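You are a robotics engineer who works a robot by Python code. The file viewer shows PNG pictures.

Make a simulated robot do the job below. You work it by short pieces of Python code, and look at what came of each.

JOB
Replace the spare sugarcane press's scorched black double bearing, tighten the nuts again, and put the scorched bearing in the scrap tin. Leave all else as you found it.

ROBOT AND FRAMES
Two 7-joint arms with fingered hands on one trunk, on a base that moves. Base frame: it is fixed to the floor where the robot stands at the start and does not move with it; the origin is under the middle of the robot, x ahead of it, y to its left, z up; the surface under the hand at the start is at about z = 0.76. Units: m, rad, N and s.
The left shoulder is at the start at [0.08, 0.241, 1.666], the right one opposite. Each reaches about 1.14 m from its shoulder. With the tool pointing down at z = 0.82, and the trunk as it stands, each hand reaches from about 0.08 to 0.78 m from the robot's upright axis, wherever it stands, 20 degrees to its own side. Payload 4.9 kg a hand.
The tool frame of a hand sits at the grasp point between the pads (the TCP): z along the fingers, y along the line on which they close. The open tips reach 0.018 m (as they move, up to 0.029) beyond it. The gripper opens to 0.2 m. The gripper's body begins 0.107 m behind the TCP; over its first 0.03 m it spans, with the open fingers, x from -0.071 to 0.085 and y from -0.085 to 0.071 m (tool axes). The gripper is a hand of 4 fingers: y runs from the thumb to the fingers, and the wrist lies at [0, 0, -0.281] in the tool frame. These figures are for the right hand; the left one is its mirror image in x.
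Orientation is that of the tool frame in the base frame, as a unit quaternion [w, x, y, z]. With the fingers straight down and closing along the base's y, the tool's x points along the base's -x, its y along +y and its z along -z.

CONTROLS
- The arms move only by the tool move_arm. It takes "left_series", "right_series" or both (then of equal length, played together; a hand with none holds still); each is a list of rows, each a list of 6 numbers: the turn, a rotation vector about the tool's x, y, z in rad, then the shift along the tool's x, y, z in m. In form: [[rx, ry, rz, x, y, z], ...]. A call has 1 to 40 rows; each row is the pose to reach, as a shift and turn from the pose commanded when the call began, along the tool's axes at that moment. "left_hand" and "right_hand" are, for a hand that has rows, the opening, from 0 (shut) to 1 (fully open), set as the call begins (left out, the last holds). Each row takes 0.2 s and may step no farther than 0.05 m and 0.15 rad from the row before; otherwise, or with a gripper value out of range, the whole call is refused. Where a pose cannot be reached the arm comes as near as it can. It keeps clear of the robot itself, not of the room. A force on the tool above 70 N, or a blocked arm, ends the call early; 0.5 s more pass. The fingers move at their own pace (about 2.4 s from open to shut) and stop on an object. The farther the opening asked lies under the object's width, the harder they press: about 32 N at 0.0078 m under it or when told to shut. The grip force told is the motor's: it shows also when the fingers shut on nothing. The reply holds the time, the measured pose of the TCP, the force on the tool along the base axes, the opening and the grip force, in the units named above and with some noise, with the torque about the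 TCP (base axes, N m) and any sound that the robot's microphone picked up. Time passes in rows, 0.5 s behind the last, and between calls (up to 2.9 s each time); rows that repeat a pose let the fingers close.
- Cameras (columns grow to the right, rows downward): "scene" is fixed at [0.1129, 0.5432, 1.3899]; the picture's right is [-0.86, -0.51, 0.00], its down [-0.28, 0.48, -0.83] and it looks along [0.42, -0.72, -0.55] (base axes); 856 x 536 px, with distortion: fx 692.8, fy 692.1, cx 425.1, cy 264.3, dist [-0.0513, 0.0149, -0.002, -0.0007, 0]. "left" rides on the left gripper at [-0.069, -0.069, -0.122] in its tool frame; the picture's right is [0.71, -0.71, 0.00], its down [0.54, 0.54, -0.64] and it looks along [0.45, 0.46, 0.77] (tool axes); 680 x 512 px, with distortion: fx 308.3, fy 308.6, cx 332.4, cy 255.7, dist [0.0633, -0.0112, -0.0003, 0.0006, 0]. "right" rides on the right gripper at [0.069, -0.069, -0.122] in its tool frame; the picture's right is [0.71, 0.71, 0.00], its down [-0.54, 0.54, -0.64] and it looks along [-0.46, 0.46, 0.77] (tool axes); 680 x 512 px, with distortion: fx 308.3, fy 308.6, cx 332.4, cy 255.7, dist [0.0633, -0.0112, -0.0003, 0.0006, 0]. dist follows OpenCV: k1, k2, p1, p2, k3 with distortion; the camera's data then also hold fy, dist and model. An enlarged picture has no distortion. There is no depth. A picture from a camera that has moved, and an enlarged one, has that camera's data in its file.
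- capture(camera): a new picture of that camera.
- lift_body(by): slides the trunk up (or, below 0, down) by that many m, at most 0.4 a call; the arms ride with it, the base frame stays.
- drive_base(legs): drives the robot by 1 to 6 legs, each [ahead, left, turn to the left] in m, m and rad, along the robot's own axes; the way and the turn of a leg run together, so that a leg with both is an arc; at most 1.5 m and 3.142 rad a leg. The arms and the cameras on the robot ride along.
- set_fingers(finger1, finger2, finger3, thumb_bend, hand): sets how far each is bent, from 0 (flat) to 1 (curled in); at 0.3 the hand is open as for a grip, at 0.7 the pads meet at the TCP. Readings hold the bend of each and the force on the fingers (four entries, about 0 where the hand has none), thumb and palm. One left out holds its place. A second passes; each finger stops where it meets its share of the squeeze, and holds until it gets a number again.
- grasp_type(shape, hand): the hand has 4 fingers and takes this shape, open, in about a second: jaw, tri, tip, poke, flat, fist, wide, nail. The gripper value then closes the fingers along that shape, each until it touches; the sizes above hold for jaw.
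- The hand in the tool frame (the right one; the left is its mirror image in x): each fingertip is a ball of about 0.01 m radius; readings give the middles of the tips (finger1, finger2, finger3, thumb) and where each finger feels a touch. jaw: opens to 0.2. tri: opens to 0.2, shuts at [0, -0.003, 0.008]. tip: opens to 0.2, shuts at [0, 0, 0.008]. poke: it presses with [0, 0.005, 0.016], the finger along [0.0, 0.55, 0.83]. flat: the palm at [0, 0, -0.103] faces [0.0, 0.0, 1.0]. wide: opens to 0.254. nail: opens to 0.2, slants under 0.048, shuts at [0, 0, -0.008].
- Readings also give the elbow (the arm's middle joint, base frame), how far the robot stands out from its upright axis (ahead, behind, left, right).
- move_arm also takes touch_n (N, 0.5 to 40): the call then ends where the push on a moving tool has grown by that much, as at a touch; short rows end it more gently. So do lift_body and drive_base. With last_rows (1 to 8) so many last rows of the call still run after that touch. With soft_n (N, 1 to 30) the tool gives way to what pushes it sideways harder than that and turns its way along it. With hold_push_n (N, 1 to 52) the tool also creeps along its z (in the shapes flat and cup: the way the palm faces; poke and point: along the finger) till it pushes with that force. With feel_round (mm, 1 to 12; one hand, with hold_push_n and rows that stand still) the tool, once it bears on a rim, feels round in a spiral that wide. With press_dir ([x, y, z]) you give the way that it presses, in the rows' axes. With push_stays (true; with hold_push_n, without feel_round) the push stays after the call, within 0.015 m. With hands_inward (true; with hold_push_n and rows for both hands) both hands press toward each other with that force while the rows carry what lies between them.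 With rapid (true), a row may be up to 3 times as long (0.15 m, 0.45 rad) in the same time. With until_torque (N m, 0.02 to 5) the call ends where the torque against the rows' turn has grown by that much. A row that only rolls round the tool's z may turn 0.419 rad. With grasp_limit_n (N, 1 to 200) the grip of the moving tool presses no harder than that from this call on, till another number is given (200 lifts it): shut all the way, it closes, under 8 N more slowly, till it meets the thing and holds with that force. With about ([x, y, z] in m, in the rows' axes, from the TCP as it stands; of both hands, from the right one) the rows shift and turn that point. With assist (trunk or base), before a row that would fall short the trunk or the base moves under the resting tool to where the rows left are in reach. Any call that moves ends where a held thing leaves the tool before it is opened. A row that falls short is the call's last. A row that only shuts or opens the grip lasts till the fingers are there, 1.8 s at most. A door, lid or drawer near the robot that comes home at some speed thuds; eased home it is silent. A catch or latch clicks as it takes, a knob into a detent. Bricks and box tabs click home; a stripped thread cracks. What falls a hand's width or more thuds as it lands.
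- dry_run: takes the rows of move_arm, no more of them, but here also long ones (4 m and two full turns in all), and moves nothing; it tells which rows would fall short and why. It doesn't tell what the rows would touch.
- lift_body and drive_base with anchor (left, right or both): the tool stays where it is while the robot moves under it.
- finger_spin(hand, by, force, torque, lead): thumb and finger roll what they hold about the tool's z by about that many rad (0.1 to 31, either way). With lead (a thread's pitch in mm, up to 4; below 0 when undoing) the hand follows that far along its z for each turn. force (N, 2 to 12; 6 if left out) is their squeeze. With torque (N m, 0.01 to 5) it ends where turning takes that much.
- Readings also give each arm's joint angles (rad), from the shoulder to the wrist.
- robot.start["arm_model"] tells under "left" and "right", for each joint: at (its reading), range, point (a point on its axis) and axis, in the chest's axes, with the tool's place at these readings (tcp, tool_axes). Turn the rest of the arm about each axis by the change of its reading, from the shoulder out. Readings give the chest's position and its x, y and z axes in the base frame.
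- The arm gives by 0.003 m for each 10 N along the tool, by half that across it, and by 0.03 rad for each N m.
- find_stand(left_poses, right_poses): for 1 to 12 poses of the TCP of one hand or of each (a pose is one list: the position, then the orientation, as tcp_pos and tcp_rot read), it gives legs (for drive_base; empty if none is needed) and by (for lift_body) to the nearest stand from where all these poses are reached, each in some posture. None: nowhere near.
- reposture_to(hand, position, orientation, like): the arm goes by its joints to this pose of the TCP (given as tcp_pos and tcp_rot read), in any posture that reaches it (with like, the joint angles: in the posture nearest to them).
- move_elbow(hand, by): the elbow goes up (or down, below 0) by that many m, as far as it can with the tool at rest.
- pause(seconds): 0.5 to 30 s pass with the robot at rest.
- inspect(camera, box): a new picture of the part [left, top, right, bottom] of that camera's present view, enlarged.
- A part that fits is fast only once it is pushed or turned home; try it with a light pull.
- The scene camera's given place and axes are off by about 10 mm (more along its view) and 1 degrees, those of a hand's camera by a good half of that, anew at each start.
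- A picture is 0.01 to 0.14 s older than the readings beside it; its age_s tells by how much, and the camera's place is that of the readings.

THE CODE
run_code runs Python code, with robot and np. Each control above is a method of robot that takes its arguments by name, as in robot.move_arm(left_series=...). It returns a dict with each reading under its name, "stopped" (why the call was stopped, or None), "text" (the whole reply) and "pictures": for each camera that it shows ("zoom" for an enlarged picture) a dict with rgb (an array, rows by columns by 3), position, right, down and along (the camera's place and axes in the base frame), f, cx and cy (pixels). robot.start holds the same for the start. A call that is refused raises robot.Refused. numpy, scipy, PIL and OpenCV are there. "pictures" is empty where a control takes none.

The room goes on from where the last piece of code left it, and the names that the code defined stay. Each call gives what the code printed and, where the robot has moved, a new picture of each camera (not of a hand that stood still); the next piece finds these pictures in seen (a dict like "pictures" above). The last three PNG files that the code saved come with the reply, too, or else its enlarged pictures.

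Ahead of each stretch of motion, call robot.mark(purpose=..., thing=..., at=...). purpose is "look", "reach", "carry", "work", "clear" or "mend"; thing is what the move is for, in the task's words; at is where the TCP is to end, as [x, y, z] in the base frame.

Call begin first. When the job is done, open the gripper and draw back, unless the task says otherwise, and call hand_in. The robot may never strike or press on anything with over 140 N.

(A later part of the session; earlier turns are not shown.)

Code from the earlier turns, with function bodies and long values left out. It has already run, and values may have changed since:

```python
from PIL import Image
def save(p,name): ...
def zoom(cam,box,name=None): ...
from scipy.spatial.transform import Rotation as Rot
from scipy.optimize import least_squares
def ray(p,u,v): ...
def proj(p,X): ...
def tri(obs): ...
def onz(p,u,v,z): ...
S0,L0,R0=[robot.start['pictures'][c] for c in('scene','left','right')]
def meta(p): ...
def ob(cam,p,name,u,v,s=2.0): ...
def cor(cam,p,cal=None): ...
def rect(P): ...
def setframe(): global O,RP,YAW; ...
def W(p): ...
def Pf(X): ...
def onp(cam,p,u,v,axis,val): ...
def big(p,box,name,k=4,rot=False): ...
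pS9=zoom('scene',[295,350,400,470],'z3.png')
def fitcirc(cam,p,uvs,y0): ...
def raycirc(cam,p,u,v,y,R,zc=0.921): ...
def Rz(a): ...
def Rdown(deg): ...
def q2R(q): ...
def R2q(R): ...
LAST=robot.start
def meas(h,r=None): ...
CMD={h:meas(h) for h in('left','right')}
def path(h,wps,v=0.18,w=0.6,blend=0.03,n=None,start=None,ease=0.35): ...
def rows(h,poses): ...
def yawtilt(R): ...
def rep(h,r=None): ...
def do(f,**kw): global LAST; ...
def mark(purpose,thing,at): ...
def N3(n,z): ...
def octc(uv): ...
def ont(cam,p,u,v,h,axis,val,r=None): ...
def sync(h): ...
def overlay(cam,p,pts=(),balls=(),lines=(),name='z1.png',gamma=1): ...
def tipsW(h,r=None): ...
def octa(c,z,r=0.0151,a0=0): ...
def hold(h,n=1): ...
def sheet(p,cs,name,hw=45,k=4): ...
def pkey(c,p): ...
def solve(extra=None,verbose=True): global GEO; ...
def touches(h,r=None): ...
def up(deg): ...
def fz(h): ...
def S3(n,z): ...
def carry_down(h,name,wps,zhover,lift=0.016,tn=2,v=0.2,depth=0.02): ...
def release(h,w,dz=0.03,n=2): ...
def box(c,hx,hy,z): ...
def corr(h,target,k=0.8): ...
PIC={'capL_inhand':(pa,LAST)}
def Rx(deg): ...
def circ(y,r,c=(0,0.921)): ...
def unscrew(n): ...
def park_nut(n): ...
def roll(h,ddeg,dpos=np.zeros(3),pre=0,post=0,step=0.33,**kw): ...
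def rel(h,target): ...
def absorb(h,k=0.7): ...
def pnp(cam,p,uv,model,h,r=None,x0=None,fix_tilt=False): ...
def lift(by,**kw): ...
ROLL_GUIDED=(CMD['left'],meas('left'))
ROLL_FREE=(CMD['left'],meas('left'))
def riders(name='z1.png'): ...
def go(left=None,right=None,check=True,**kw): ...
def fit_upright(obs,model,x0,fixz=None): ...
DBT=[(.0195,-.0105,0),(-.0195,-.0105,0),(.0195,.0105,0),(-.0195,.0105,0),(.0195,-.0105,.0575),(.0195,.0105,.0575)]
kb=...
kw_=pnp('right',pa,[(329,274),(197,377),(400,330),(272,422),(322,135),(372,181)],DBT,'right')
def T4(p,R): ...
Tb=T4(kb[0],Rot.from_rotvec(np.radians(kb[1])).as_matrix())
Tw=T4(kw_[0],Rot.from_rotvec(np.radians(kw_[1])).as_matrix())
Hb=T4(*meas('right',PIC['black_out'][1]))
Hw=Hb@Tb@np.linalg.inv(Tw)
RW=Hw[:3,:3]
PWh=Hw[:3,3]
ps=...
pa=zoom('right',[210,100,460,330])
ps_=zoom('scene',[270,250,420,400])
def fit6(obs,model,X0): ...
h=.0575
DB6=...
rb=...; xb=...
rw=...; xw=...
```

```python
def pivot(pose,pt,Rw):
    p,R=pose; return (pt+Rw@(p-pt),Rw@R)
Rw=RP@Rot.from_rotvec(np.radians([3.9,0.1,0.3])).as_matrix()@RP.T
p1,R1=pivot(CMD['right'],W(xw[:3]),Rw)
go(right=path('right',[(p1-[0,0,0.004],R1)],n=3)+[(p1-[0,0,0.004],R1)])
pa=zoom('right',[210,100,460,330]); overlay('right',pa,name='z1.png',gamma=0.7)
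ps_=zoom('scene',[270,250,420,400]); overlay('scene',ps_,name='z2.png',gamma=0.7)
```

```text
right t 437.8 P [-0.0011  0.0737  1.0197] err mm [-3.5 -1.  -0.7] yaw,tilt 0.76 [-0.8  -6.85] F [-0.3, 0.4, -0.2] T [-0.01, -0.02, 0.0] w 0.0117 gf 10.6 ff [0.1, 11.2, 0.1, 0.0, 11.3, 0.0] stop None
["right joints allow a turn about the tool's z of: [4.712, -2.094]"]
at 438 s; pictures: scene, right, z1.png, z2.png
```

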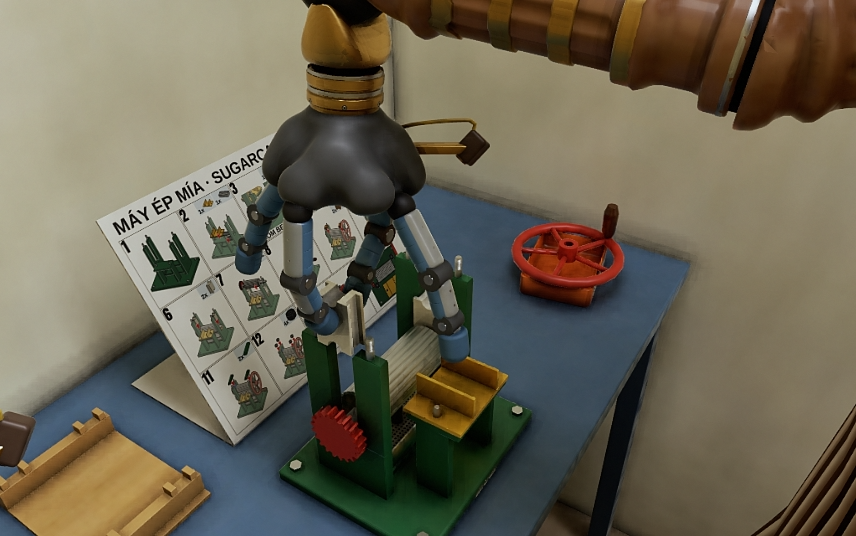

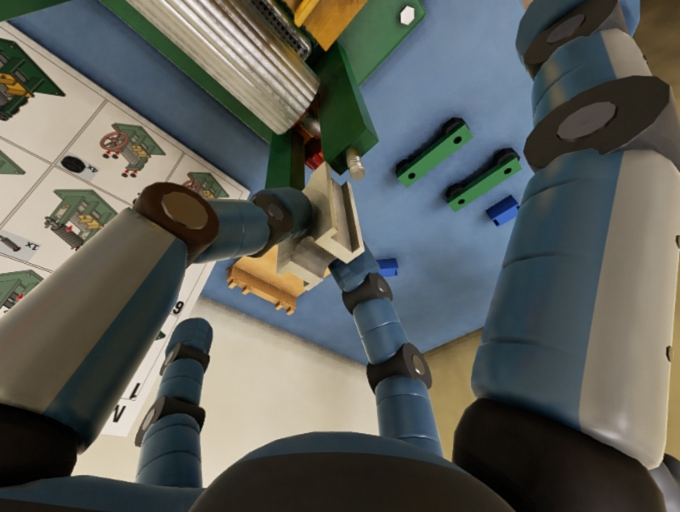

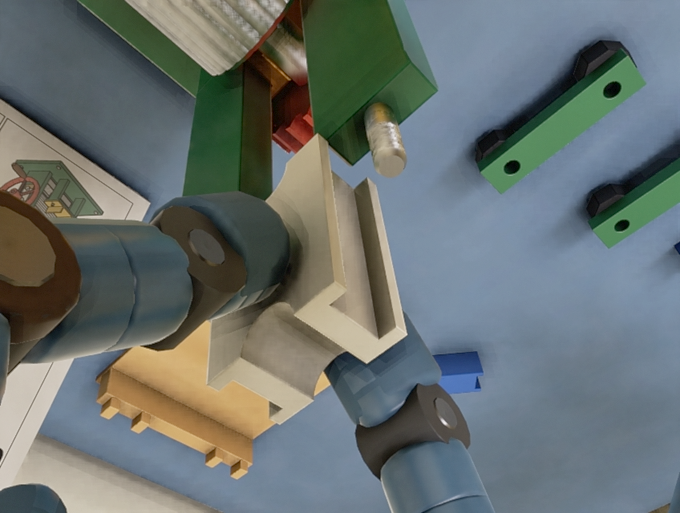

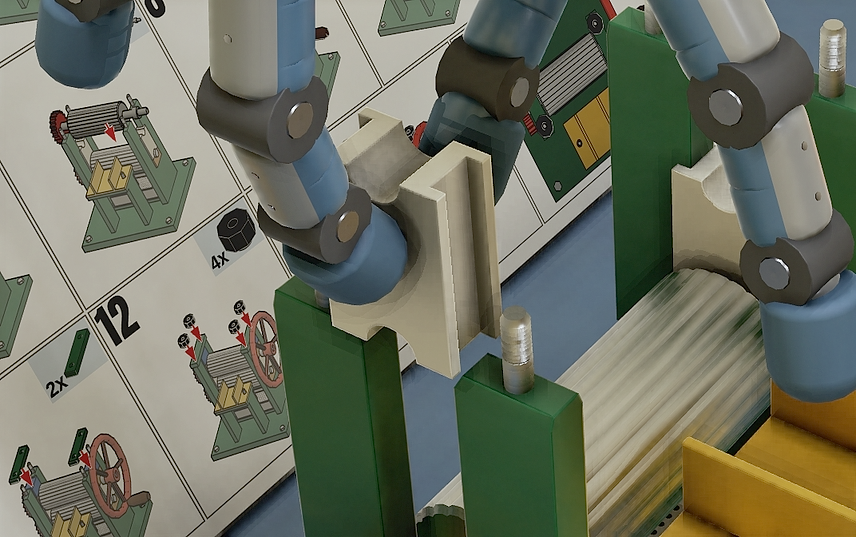

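```python
p0,R_=CMD['right']; z0=meas('right')[0][2]
dz=z0-0.9185
zs=list(np.arange(0.002,0.016,0.002))+list(np.linspace(0.019,dz,18))
r=go(right=[(p0+RP@[0.0004,-0.0003,0]-[0,0,z],R_) for z in zs],touch_n=3.5); print(LAST.get('right_touch'))
pa=zoom('right',[210,100,460,330]); overlay('right',pa,name='z1.png',gamma=0.7)
ps_=zoom('scene',[270,280,440,460]); overlay('scene',ps_,name='z2.png',gamma=0.7)
```

```text
right t 443.3 P [-0.0007  0.0728  0.9193] err mm [-3.5 -1.6  0.1] yaw,tilt 0.76 [-0.79 -6.74] F [-0.3, 0.7, -0.7] T [0.0, -0.03, 0.02] w 0.0117 gf 10.0 ff [0.1, 12.2, 0.0, 0.0, 11.3, 0.1] stop None
["right joints allow a turn about the tool's z of: [4.712, -2.094]"]
[None, [0.0, 0.0148, 0.0099], None, [0.0, -0.0062, 0.0085]]
at 443 s; pictures: scene, right, z1.png, z2.png
```

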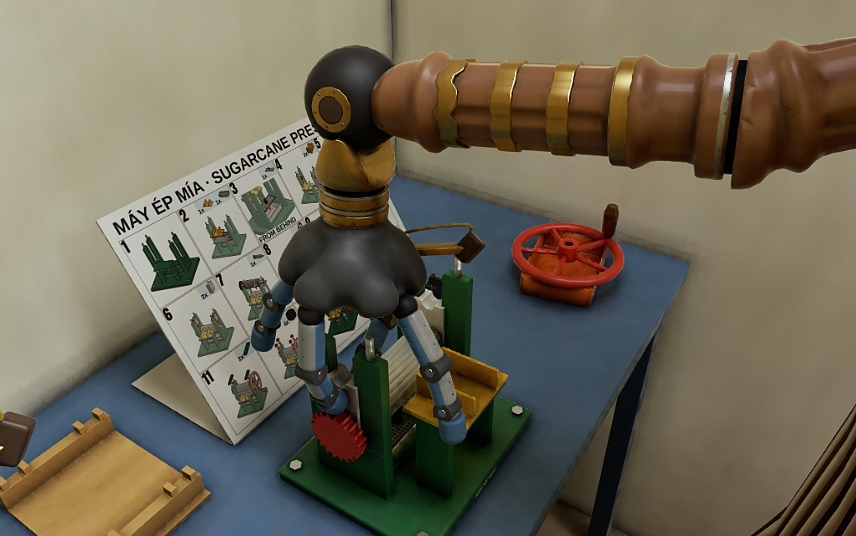

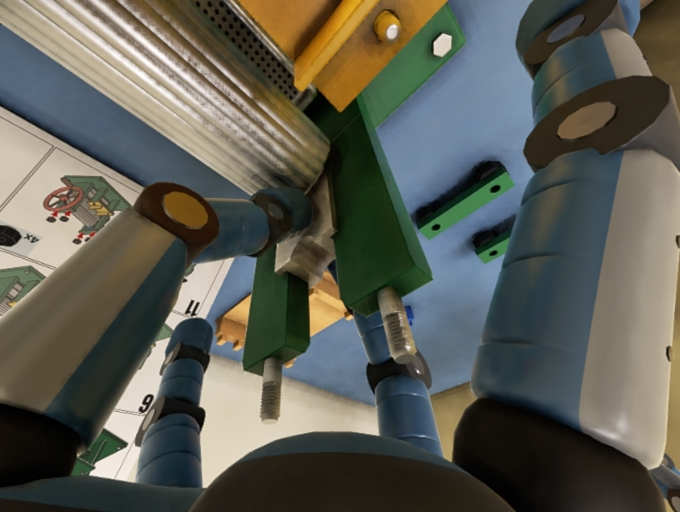

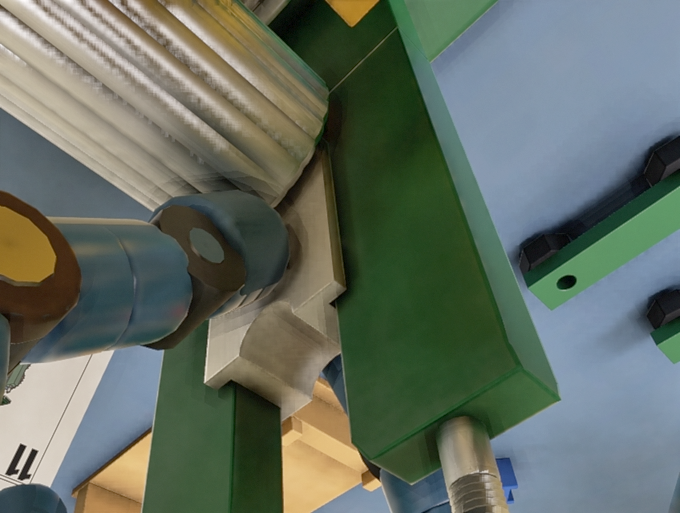

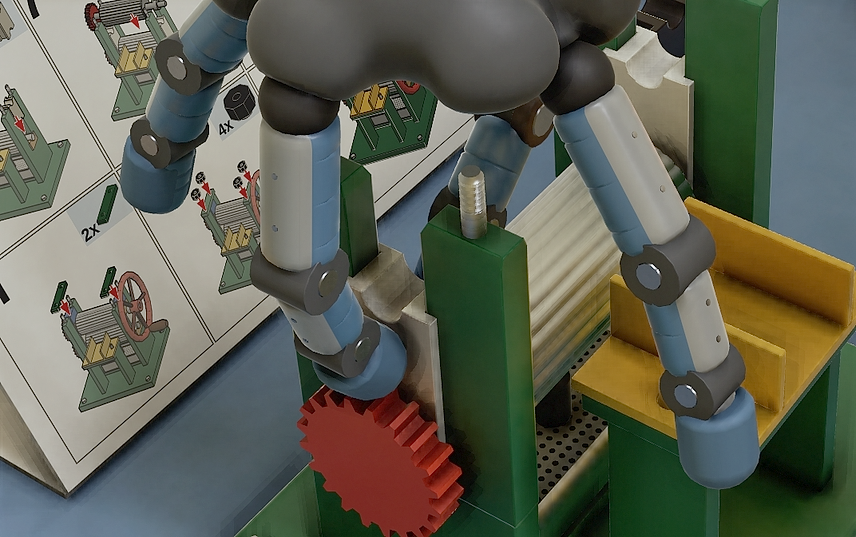

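```python
p0,R_=CMD['right']
r=go(right=[(p0-[0,0,0.0015*k],R_) for k in range(1,7)],touch_n=4); print(LAST.get('right_touch'))
CMD['right']=(meas('right')[0],R_)
mark('clear','spare bearing',W([0,0.07,1.03]))
go(right=hold('right',1),right_hand=0.17)
p0,R_=CMD['right']
go(right=path('right',[(p0+[0,0,0.04],None),(W([0,0.074,1.03]),Rdown(0))],v=0.12))
ps_=zoom('scene',[270,260,470,460]); overlay('scene',ps_,[],[],[box([0,0.0787],0.02,0.011,0.9207),box([0,-0.0787],0.02,0.011,0.9207)],name='z2.png',gamma=0.7)
pa=zoom('right',[240,60,420,220]); overlay('right',pa,name='z1.png',gamma=0.7)
```

```text
right t 445.1 P [0.0001 0.0734 0.9135] err mm [0. 0. 0.] yaw,tilt 0.76 [-0.8  -6.96] F [-1.1, 0.7, 1.5] T [0.03, -0.01, 0.02] w 0.0118 gf 9.8 ff [0.1, 12.4, 0.1, 0.1, 12.1, 0.1] stop stopped in row 6 (right hand): the force on the tool changed by as much as was asked; the commanded pose now lies on the row's line, as far along as the tool got
["right joints allow a turn about the tool's z of: [4.712, -2.094]", "stopped in row 6 (right hand): the force on the tool changed by as much as was asked; the commanded pose now lies on the row's line, as far along as the tool got"]
[None, [0.0001, 0.0152, 0.0102], None, [0.0002, -0.0067, 0.009]]
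right t 446.6 P [0.0002 0.0734 0.9138] err mm [0.1 0.  0.3] yaw,tilt 0.77 [-0.68 -6.74] F [-0.3, 1.2, 2.0] T [-0.02, 0.01, -0.01] w 0.0361 gf 0.1 ff [0.0, 0.0, 0.0, 0.0, 2.1, 0.0] stop None
["right joints allow a turn about the tool's z of: [4.712, -2.094]"]
right t 448.9 P [-0.0003  0.0755  1.03  ] err mm [-0.3  1.5  0. ] yaw,tilt 0.23 [ 0.23 -0.  ] F [0.0, 0.1, 0.7] T [-0.03, -0.02, -0.01] w 0.0322 gf 0.0 ff [0.0, 0.0, 0.0, 0.0, 0.1, 0.0] stop None
["right joints allow a turn about the tool's z of: [4.538, -2.094]"]
at 449 s; pictures: scene, right, z2.png, z1.png
```

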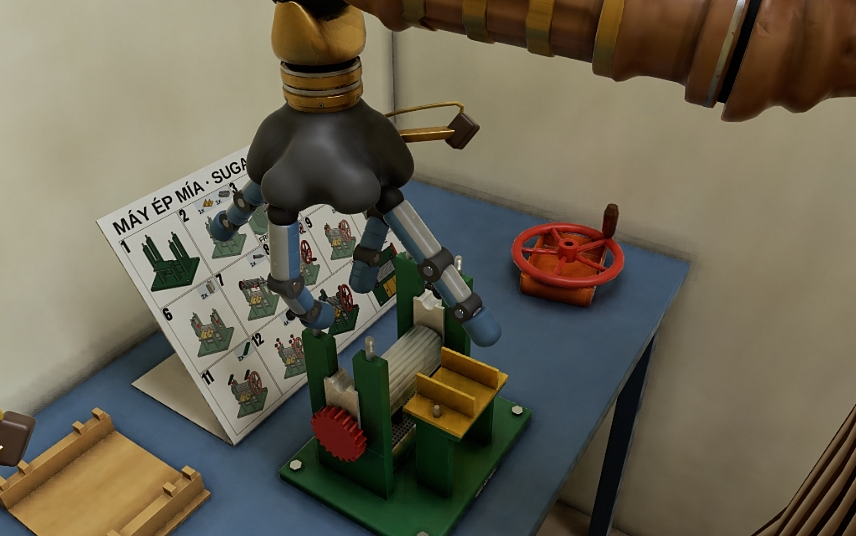

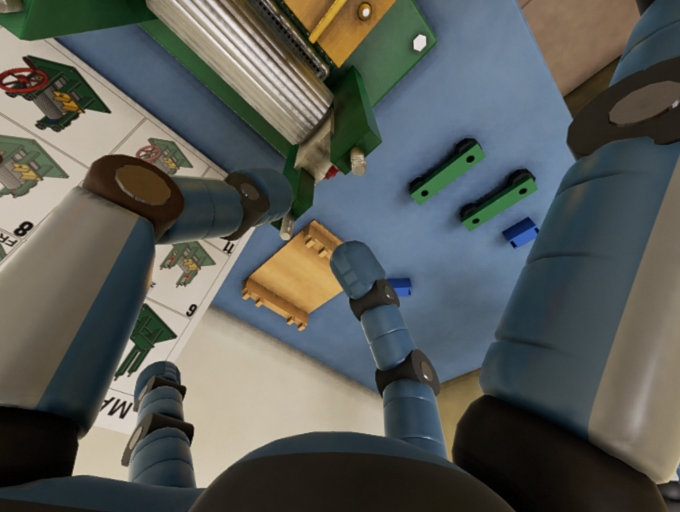

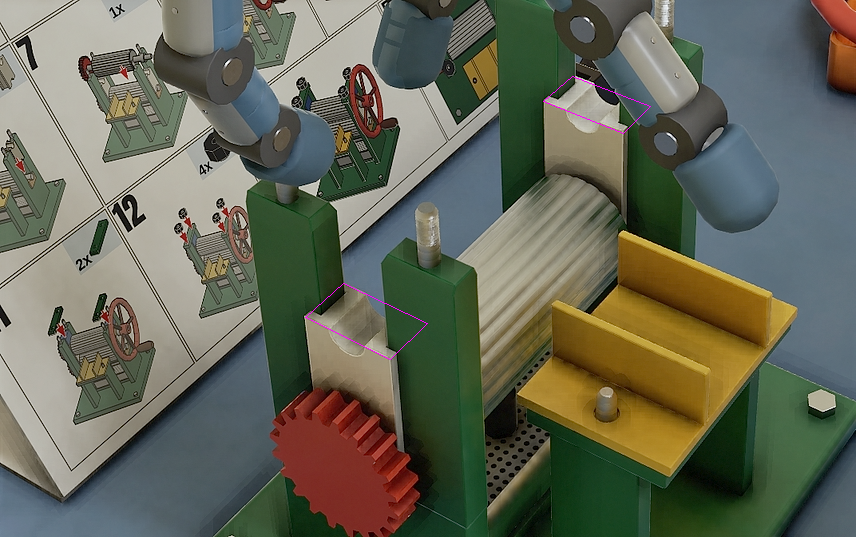

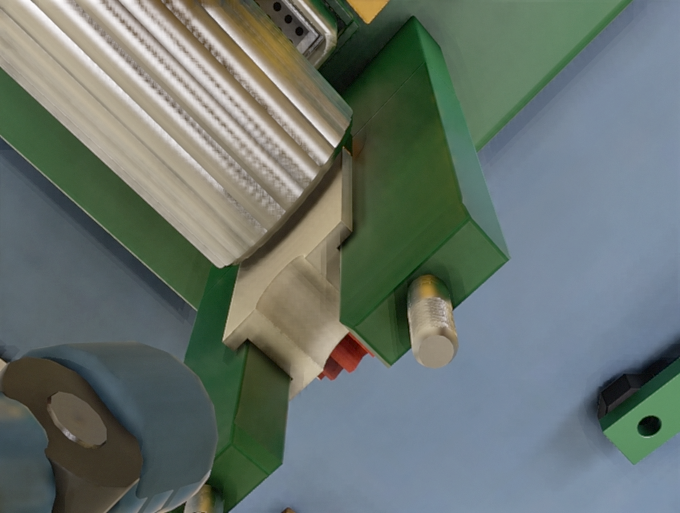

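```python
print(LAST['right_elbow'],LAST['right_joint angles'])
absorb('right',0.6)
for wps in ([(W([0.04,0.03,1.04]),None),(W([0.07,-0.15,1.04]),None),(W([0.04,-0.32,1.0]),Rdown(-20))],[(W([0.02,-0.15,1.035]),None),(W([0.0,-0.32,1.0]),Rdown(-20))]):
    ps=path('right',wps,v=0.2,blend=0.04); print(robot.dry_run(right_series=rows('right',ps))['text'])
pg=zoom('scene',[295,350,400,470]); 
Image.fromarray(np.hstack([pS9['rgb'][250:537,220:560],pg['rgb'][250:537,220:560]])).resize((1360,574)).save('z1.png')
```

```text
[0.0214, 0.0777, 1.3029] [1.265, -0.806, -1.503, 1.775, -0.803, -1.662, -1.417]
every row is in reach
right fingertips at the last pose, as now bent (base frame): [[0.323, -0.182, 1.013], [0.468, -0.213, 0.991], [0.593, -0.293, 1.013], [0.448, -0.263, 0.991]]
every row is in reach
right fingertips at the last pose, as now bent (base frame): [[0.283, -0.18, 1.013], [0.428, -0.211, 0.991], [0.553, -0.292, 1.013], [0.408, -0.261, 0.991]]
at 449 s; pictures: scene, z1.png
```

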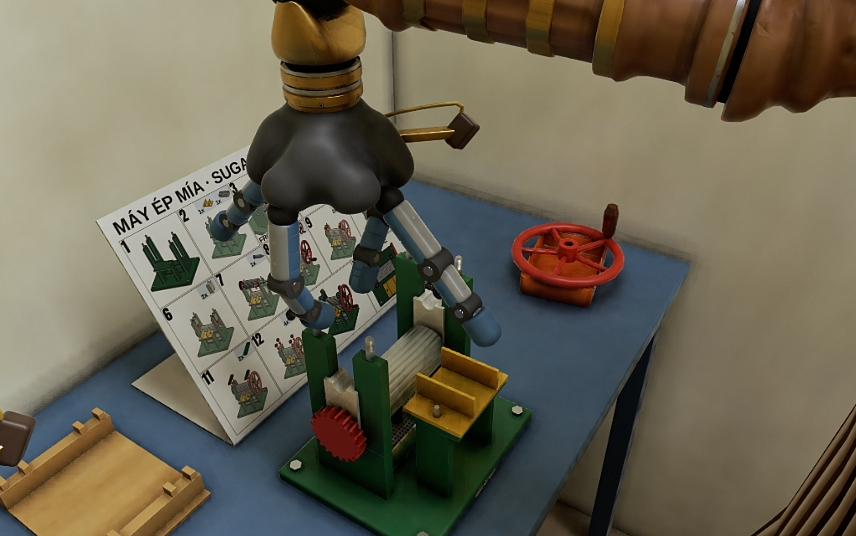

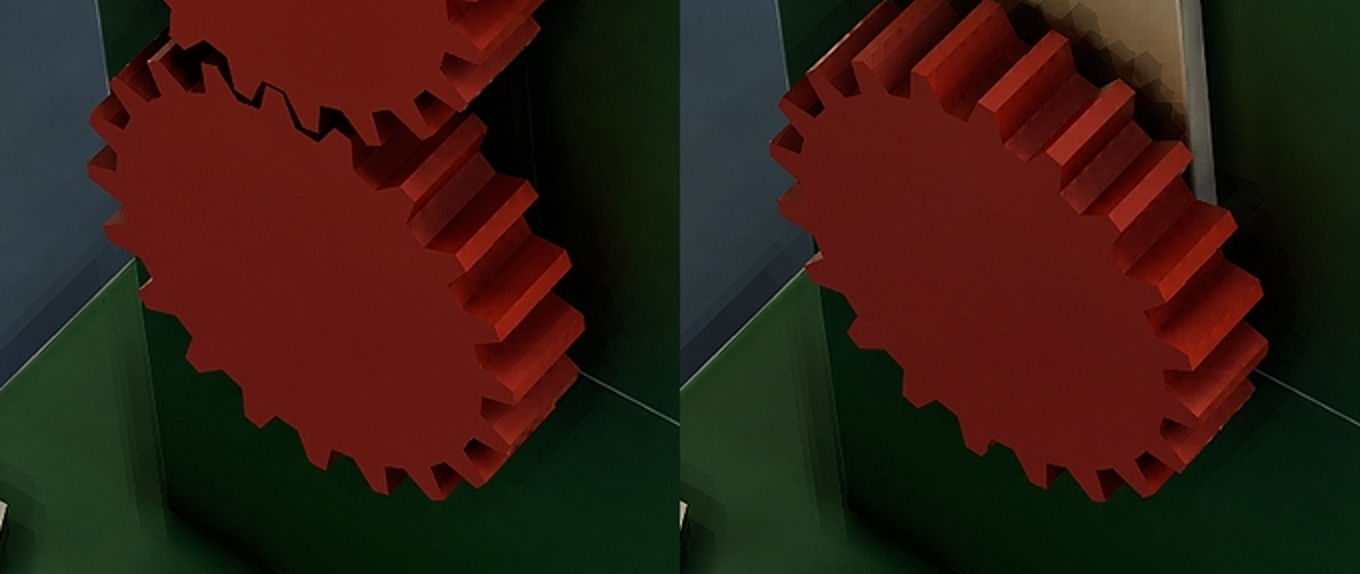

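```python
(pc_,Rc_),(pm_,Rm_)=ROLL_FREE; print(Pf(pc_),Pf(pm_),Pf(ROLL_GUIDED[1][0]))
mark('carry','upper roller',W([0,0.001,0.925]))
a=path('right',[(W([0.03,-0.15,1.035]),None),(W([0.0,-0.32,1.0]),Rdown(-20))],v=0.18,blend=0.04)
b=path('left',[(W([0,0.27,1.052]),None),(np.r_[pc_[:2],1.052],None),(np.r_[pc_[:2],1.02],Rc_)],v=0.10,blend=0.025,ease=0.6)
print(len(a),len(b))
go(left=b,right=a); print(LAST['left_elbow'],LAST['right_elbow'],LAST['right_joint angles'])
ra,rb_=riders('z1.png')
```

```text
[-0.      0.002   0.9765] [-0.0006  0.0008  0.9758] [-0.0002  0.0009  0.9561]
15 32
left t 455.8 P [-0.0004  0.0013  1.0187] err mm [-0.4 -0.7 -1.3] yaw,tilt -45.01 [-0.05 -0.1 ] F [0.1, 0.2, -15.5] T [-0.1, 0.01, -0.04] w 0.0734 gf 32.0 ff [33.3, 33.4, 34.2, 0.0, 32.3, 0.0] stop None
right t 455.8 P [ 0.0012 -0.3205  0.9997] err mm [ 1.1 -0.5 -0.3] yaw,tilt -19.52 [-0.18  0.27] F [-0.2, 0.6, 0.0] T [-0.02, -0.03, -0.02] w 0.0322 gf 0.1 ff [0.1, 0.2, 0.1, 0.0, 0.0, 0.0] stop None
["left joints allow a turn about the tool's z of: [5.76, -1.571]", "right joints allow a turn about the tool's z of: [5.236, -1.571]"]
[0.3181, 0.4826, 1.3214] [0.0683, -0.0121, 1.232] [1.367, -0.583, -0.944, 2.185, -0.475, -1.782, -1.805]
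at 456 s; pictures: scene, right, left, z1.png
```

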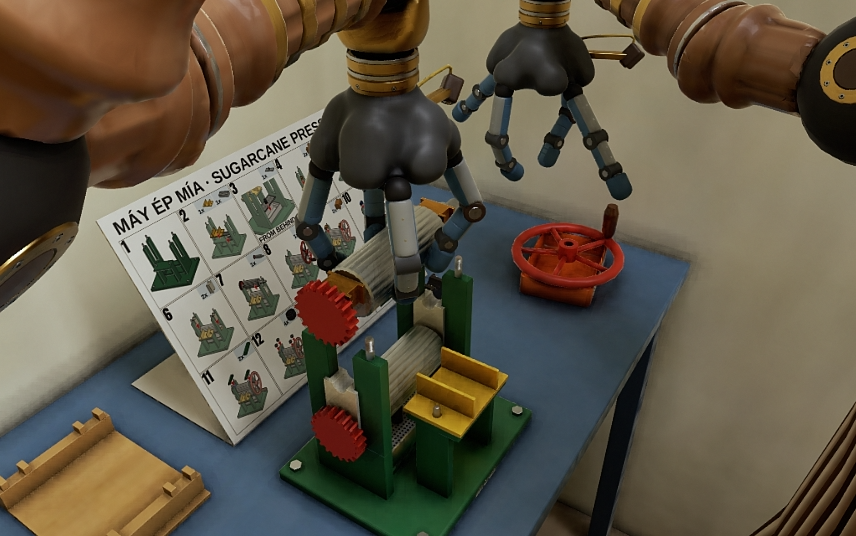

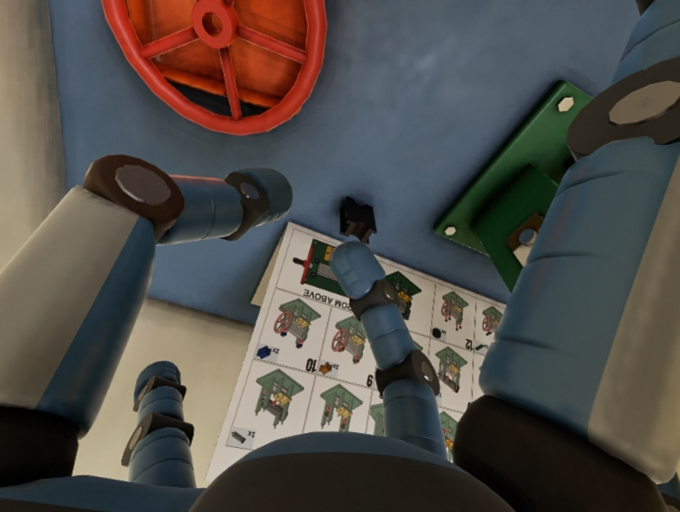

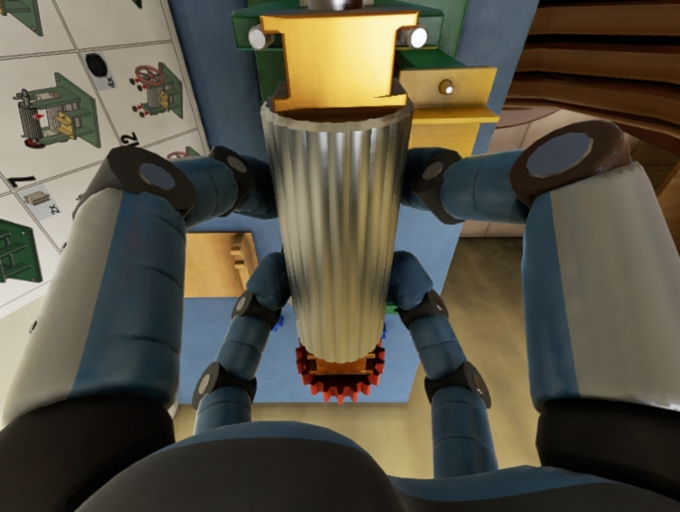

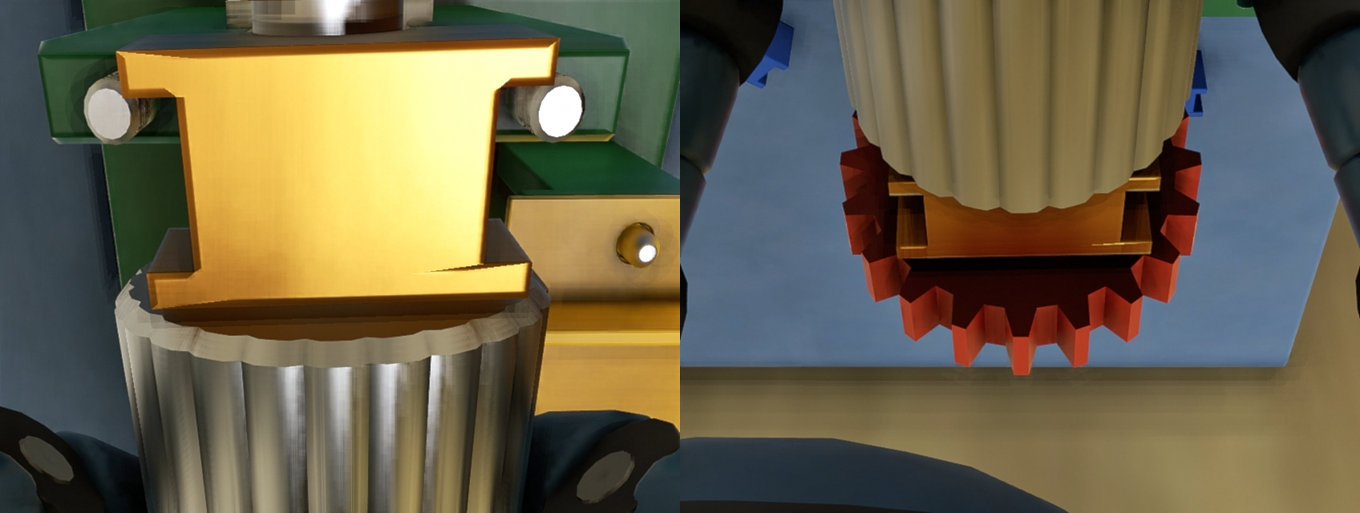

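```python
RR=Rz(np.radians(-0.55))@Rc_
go(left=path('left',[(W([0.0003,0.0012,0.9745]),RR)],v=0.05,ease=0.3)+[(W([0.0003,0.0012,0.9745]),RR)]*2)
ra,rb_=riders('z1.png')
Image.fromarray(np.hstack([PIC['rollerR4']['rgb'],PIC['rollerL4']['rgb']])).save('z2.png')
ps_=zoom('scene',[280,210,490,400],'z3.png')
```

```text
left t 458.3 P [0.0003 0.0005 0.9742] err mm [-0.  -0.7 -0.3] yaw,tilt -45.53 [-0. -0.] F [-0.6, 0.0, -14.3] T [-0.06, 0.02, 0.01] w 0.0734 gf 32.4 ff [33.3, 33.2, 34.2, 0.0, 32.1, 0.0] stop None
["left joints allow a turn about the tool's z of: [5.76, -1.571]"]
at 458 s; pictures: scene, left, z1.png, z2.png, z3.png
```

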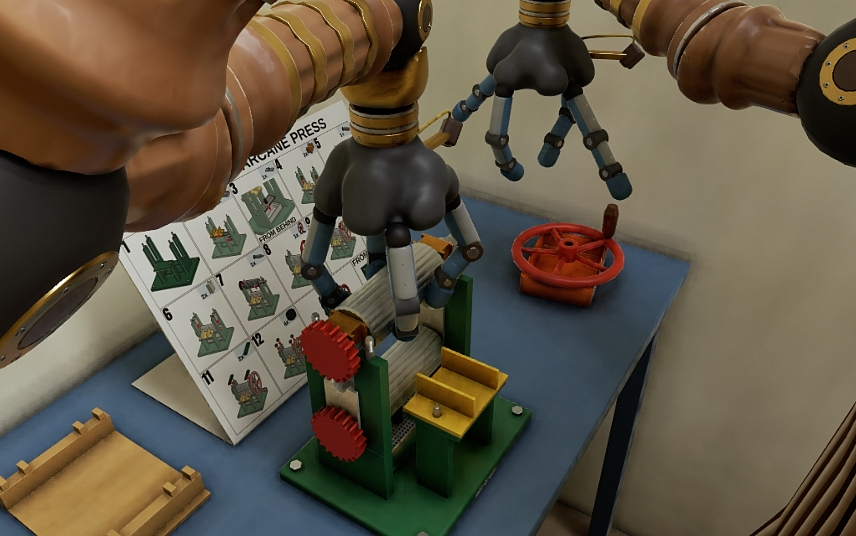

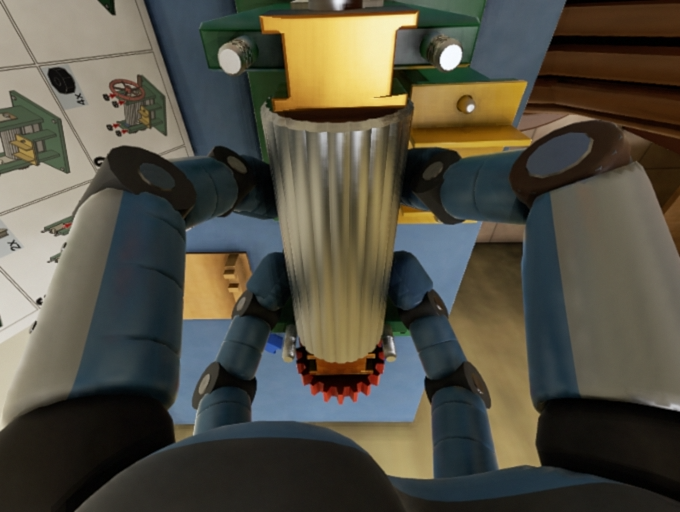

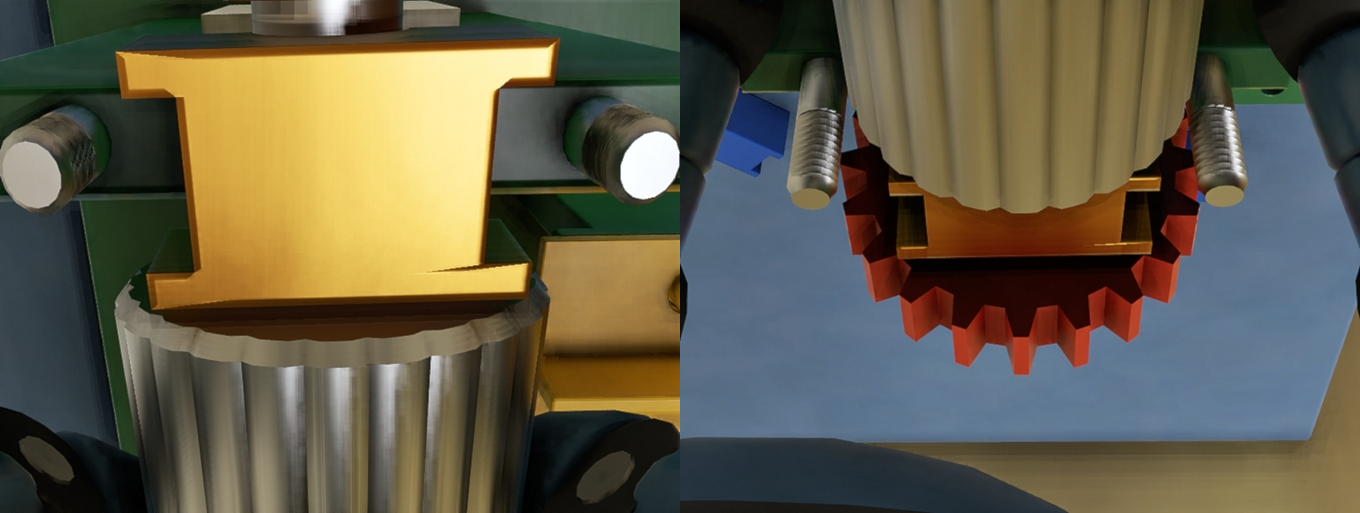

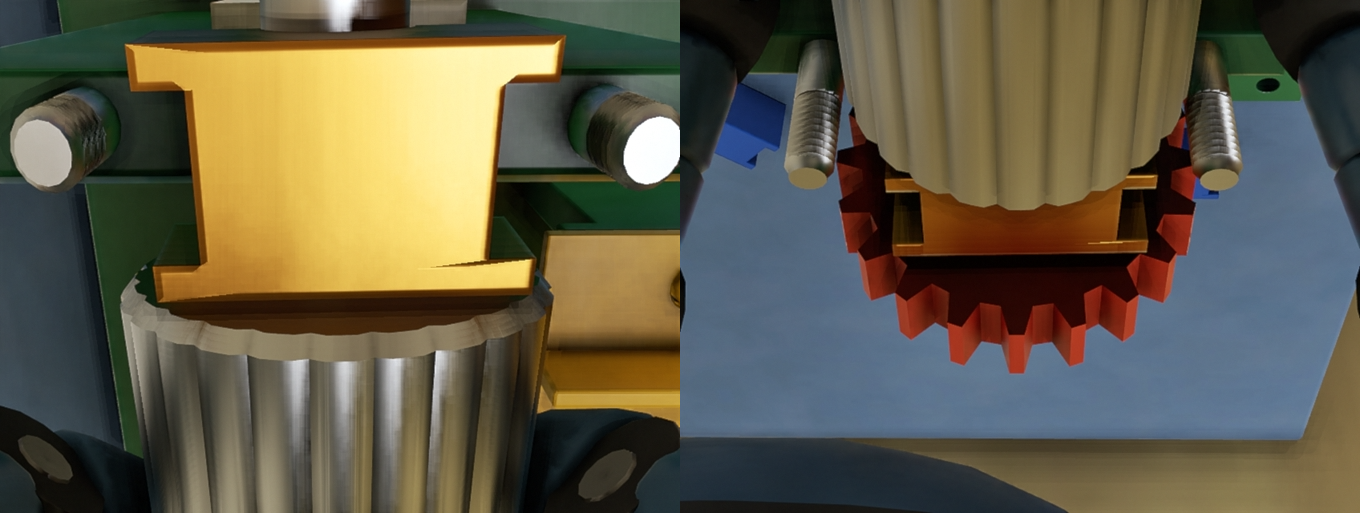

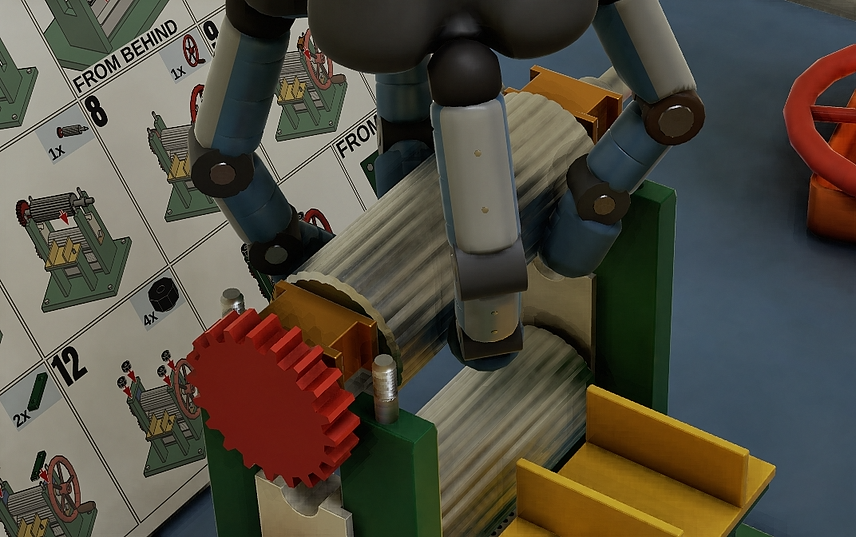

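```python
UB=[(.02,-.011,0),(-.02,-.011,0),(-.02,.011,0),(.02,.011,0)]
def offR(p,cs,st,full=None):
    x,res=fit_upright([('left',p,cs)],UB,[0,-0.079,0.99,0])
    q=full or p; s=[onp('left',q,*uv,2,0.9895) for uv in st]
    return 'brg',np.round(x,4),'off mm',np.round((x[:2]-np.mean(s,0)[:2])*1e3,2),'stud span',round(np.linalg.norm(s[0]-s[1]),4),'stud yaw',round(np.degrees(np.arctan2(*(s[0]-s[1])[[1,0]])),2)
def fullmeta(p): q=dict(meta(L0)); q.update({k:p[k] for k in('position','right','down','along')}); return q
print('R2',*offR(PIC['rollerR2'],[(129,43),(569,37),(534,296),(159,302)],[(213,70),(475,68)],fullmeta(PIC['rollerR2'])))
print('R3',*offR(PIC['rollerR3'],[(125,43),(566,36),(533,296),(158,302)],[(43,160),(654,157)]))
print('R4',*offR(PIC['rollerR4'],[(125,43),(566,36),(533,296),(158,302)],[(42,153),(653,150)]))
print('now',*offR(ra,[(117,51),(559,39),(528,298),(151,310)],[(30,171),(651,164)]))
def offL(p,cs,st,zt):
    c=[onp('left',p,*uv,2,zt) for uv in cs]; s=[onp('left',p,*uv,2,0.9895) for uv in st]
    return 'outer edge',np.round(np.mean(c,0),4),'w',round(np.linalg.norm(c[0]-c[1]),4),'off mm',np.round((np.mean(c,0)-np.mean(s,0))[:2]*1e3-[0,11],2),'span',round(np.linalg.norm(s[0]-s[1]),4)
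print('L2',*offL(PIC['rollerL2'],[(213,257),(464,254)],[(112,311),(560,312)],0.9561+0.0175))
print('L3',*offL(PIC['rollerL3'],[(215,256),(467,253)],[(128,184),(541,185)],0.9758+0.0175))
print('L4',*offL(PIC['rollerL4'],[(215,256),(467,253)],[(128,179),(540,180)],0.9761+0.0175))
print('now',*offL(rb_,[(219,259),(471,254)],[(131,198),(545,196)],0.9742+0.0175))
```

```text
R2 brg [ 0.0004 -0.0792  0.9779  0.5208] off mm [-0.03  0.44] stud span 0.0648 stud yaw 0.1
R3 brg [ 0.0008 -0.0789  0.9965  0.7182] off mm [0.37 0.84] stud span 0.0636 stud yaw 0.15
R4 brg [ 0.0016 -0.0788  0.9985  0.6858] off mm [0.31 1.21] stud span 0.0645 stud yaw 0.11
now brg [ 0.0011 -0.0788  0.9968  0.7683] off mm [0.27 0.43] stud span 0.0648 stud yaw -0.05
L2 outer edge [-0.0008  0.0935  0.9736] w 0.0405 off mm [-0.69  1.75] span 0.065
L3 outer edge [-0.0011  0.0919  0.9933] w 0.0403 off mm [-1.16  2.94] span 0.064
L4 outer edge [-0.0003  0.0947  0.9936] w 0.0409 off mm [-1.24  4.13] span 0.0646
now outer edge [-0.0008  0.0946  0.9917] w 0.0409 off mm [-1.15  2.9 ] span 0.0647
at 458 s; pictures: none, as the robot has not moved
```

```python
import inspect as _ins
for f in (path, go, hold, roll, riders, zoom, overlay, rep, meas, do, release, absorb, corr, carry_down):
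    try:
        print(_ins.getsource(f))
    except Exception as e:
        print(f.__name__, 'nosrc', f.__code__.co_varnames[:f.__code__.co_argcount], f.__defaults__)
rep('left'); rep('right')
riders('r0')
```

```text
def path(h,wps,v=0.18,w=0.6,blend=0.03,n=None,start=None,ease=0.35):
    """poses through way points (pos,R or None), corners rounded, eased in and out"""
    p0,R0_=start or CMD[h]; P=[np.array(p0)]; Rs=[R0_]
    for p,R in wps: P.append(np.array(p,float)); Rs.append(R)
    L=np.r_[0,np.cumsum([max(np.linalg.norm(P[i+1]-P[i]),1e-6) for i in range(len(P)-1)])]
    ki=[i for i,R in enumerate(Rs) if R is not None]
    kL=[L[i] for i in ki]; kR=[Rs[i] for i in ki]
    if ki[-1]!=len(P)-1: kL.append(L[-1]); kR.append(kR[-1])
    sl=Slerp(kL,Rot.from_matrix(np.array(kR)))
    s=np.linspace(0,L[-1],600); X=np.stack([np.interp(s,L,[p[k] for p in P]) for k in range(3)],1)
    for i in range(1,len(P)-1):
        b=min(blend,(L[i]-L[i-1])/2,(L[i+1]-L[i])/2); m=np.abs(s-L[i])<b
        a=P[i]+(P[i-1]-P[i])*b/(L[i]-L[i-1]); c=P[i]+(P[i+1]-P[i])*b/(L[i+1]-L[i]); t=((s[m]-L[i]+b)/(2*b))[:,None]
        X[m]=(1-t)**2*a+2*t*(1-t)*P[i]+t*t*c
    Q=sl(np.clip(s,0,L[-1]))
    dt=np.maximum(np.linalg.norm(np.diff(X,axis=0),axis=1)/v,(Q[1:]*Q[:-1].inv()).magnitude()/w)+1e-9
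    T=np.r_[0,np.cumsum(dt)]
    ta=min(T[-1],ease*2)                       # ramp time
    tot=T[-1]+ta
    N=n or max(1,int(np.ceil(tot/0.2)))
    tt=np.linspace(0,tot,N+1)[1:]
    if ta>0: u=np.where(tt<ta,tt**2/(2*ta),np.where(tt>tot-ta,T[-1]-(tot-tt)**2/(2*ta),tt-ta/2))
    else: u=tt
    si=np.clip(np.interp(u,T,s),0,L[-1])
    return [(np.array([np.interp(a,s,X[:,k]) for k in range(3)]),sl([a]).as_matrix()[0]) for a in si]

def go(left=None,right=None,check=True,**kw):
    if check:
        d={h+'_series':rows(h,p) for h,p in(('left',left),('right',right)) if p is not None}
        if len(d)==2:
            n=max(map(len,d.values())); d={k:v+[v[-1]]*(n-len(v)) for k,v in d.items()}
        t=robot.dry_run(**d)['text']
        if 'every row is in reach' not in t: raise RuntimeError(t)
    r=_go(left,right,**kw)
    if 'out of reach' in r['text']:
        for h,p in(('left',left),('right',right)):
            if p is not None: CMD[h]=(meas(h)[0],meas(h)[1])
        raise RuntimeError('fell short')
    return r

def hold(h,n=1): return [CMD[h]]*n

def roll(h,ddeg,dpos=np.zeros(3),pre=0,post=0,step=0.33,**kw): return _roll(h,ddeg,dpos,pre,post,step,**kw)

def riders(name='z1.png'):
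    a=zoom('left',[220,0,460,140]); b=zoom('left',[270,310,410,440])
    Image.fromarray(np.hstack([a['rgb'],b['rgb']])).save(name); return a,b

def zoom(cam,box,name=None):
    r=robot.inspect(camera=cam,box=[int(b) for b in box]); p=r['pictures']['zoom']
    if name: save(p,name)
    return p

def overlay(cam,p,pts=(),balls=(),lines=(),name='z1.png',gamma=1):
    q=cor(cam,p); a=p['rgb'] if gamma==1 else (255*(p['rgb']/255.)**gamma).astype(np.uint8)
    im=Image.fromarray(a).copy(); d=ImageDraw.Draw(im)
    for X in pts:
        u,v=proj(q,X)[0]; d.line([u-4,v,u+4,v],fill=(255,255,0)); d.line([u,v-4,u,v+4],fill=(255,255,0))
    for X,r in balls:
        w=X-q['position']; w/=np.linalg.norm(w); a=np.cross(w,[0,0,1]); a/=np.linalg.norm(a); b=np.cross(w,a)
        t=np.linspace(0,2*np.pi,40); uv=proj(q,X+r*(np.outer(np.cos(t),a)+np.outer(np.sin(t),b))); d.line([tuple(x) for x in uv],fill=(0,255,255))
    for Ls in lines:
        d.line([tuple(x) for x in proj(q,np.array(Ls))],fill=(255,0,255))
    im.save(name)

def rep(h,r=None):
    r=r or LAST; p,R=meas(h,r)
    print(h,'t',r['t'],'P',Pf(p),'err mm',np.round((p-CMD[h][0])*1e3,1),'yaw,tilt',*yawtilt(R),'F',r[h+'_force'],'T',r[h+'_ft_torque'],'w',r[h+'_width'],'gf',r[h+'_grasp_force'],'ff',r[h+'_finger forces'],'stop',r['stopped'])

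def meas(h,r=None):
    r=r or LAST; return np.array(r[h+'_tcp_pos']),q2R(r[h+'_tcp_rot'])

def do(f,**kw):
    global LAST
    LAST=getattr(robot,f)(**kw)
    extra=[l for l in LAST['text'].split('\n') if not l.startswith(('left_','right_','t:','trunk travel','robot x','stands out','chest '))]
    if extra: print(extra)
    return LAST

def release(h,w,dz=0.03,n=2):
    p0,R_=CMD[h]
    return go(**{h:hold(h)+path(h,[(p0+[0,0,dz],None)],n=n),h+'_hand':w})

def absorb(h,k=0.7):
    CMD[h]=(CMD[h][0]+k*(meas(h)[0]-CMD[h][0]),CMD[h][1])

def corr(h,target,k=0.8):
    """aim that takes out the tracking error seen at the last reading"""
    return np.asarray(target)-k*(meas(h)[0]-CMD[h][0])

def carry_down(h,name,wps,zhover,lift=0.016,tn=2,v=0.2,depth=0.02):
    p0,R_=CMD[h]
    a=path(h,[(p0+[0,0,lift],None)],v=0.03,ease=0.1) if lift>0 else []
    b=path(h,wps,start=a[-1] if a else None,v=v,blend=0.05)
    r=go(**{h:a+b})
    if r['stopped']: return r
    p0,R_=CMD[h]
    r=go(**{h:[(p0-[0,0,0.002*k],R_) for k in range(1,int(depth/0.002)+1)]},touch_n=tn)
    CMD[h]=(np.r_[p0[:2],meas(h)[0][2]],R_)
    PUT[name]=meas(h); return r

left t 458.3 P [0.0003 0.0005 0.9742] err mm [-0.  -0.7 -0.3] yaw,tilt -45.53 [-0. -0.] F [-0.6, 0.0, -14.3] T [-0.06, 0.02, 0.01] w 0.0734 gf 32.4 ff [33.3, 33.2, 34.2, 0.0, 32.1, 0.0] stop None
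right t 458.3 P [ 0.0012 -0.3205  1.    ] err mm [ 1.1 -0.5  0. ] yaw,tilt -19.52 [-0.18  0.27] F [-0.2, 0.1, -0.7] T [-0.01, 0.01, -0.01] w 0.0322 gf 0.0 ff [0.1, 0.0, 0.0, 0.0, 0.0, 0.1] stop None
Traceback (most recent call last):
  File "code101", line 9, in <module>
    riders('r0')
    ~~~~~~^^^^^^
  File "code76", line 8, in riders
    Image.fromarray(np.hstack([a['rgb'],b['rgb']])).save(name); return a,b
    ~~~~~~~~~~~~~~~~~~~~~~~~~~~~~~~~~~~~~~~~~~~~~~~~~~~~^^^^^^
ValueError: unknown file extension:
at 458 s; pictures: 419_zoom.png, 420_zoom.png
```

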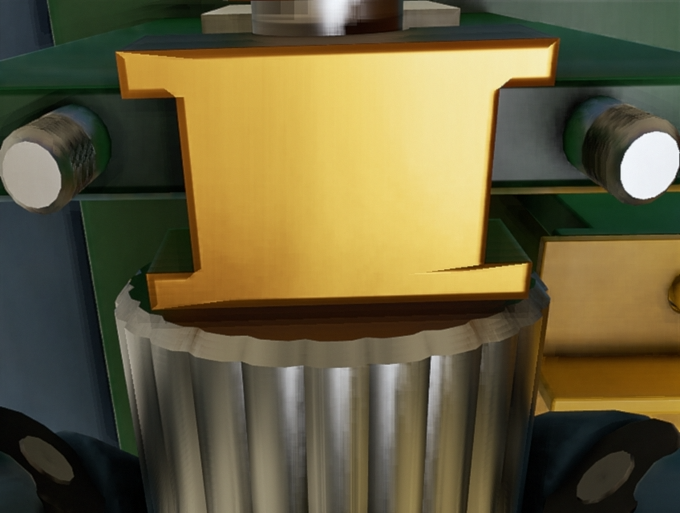

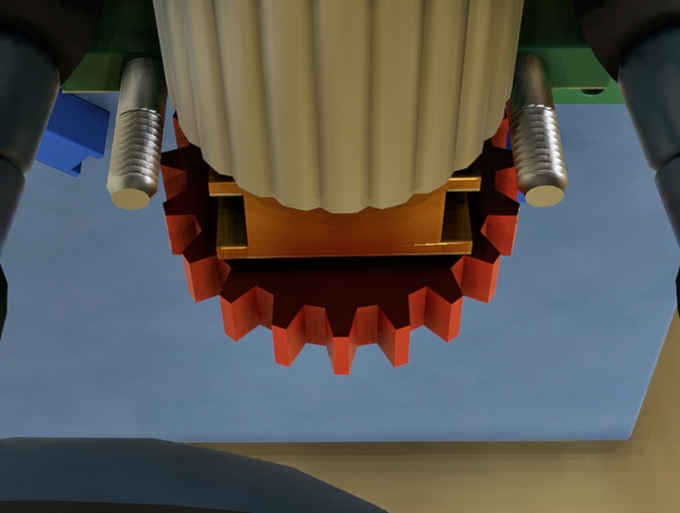

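```python
p=robot.capture(camera='scene')['pictures']['scene']; save(p,'z1.png')
```

```text
at 458 s; pictures: z1.png
```

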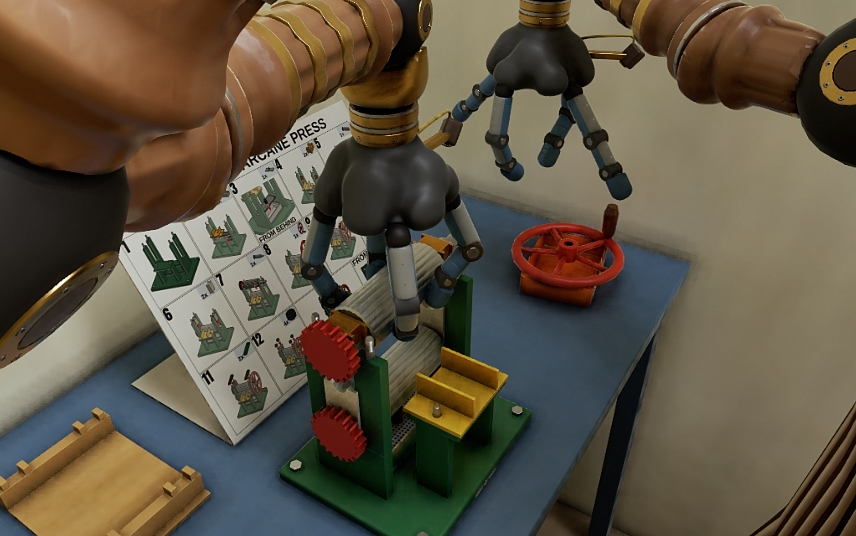

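```python
mark('carry','upper roller',W([0.0003,0.001,0.9245]))
r=go(left=path('left',[(W([0.0002,0.0010,0.956]),RR)],n=8),touch_n=3)
a,b=riders('z1.png')
```

```text
left t 461.1 P [-0.0017  0.001   0.9554] err mm [-1.9  0.1 -0.6] yaw,tilt -45.63 [ 0.06 -0.15] F [0.5, 0.1, -14.4] T [0.0, 0.02, -0.06] w 0.0734 gf 31.7 ff [33.3, 33.1, 34.1, 0.1, 32.4, 0.0] stop None
["left joints allow a turn about the tool's z of: [5.76, -1.571]"]
at 461 s; pictures: scene, left, z1.png
```

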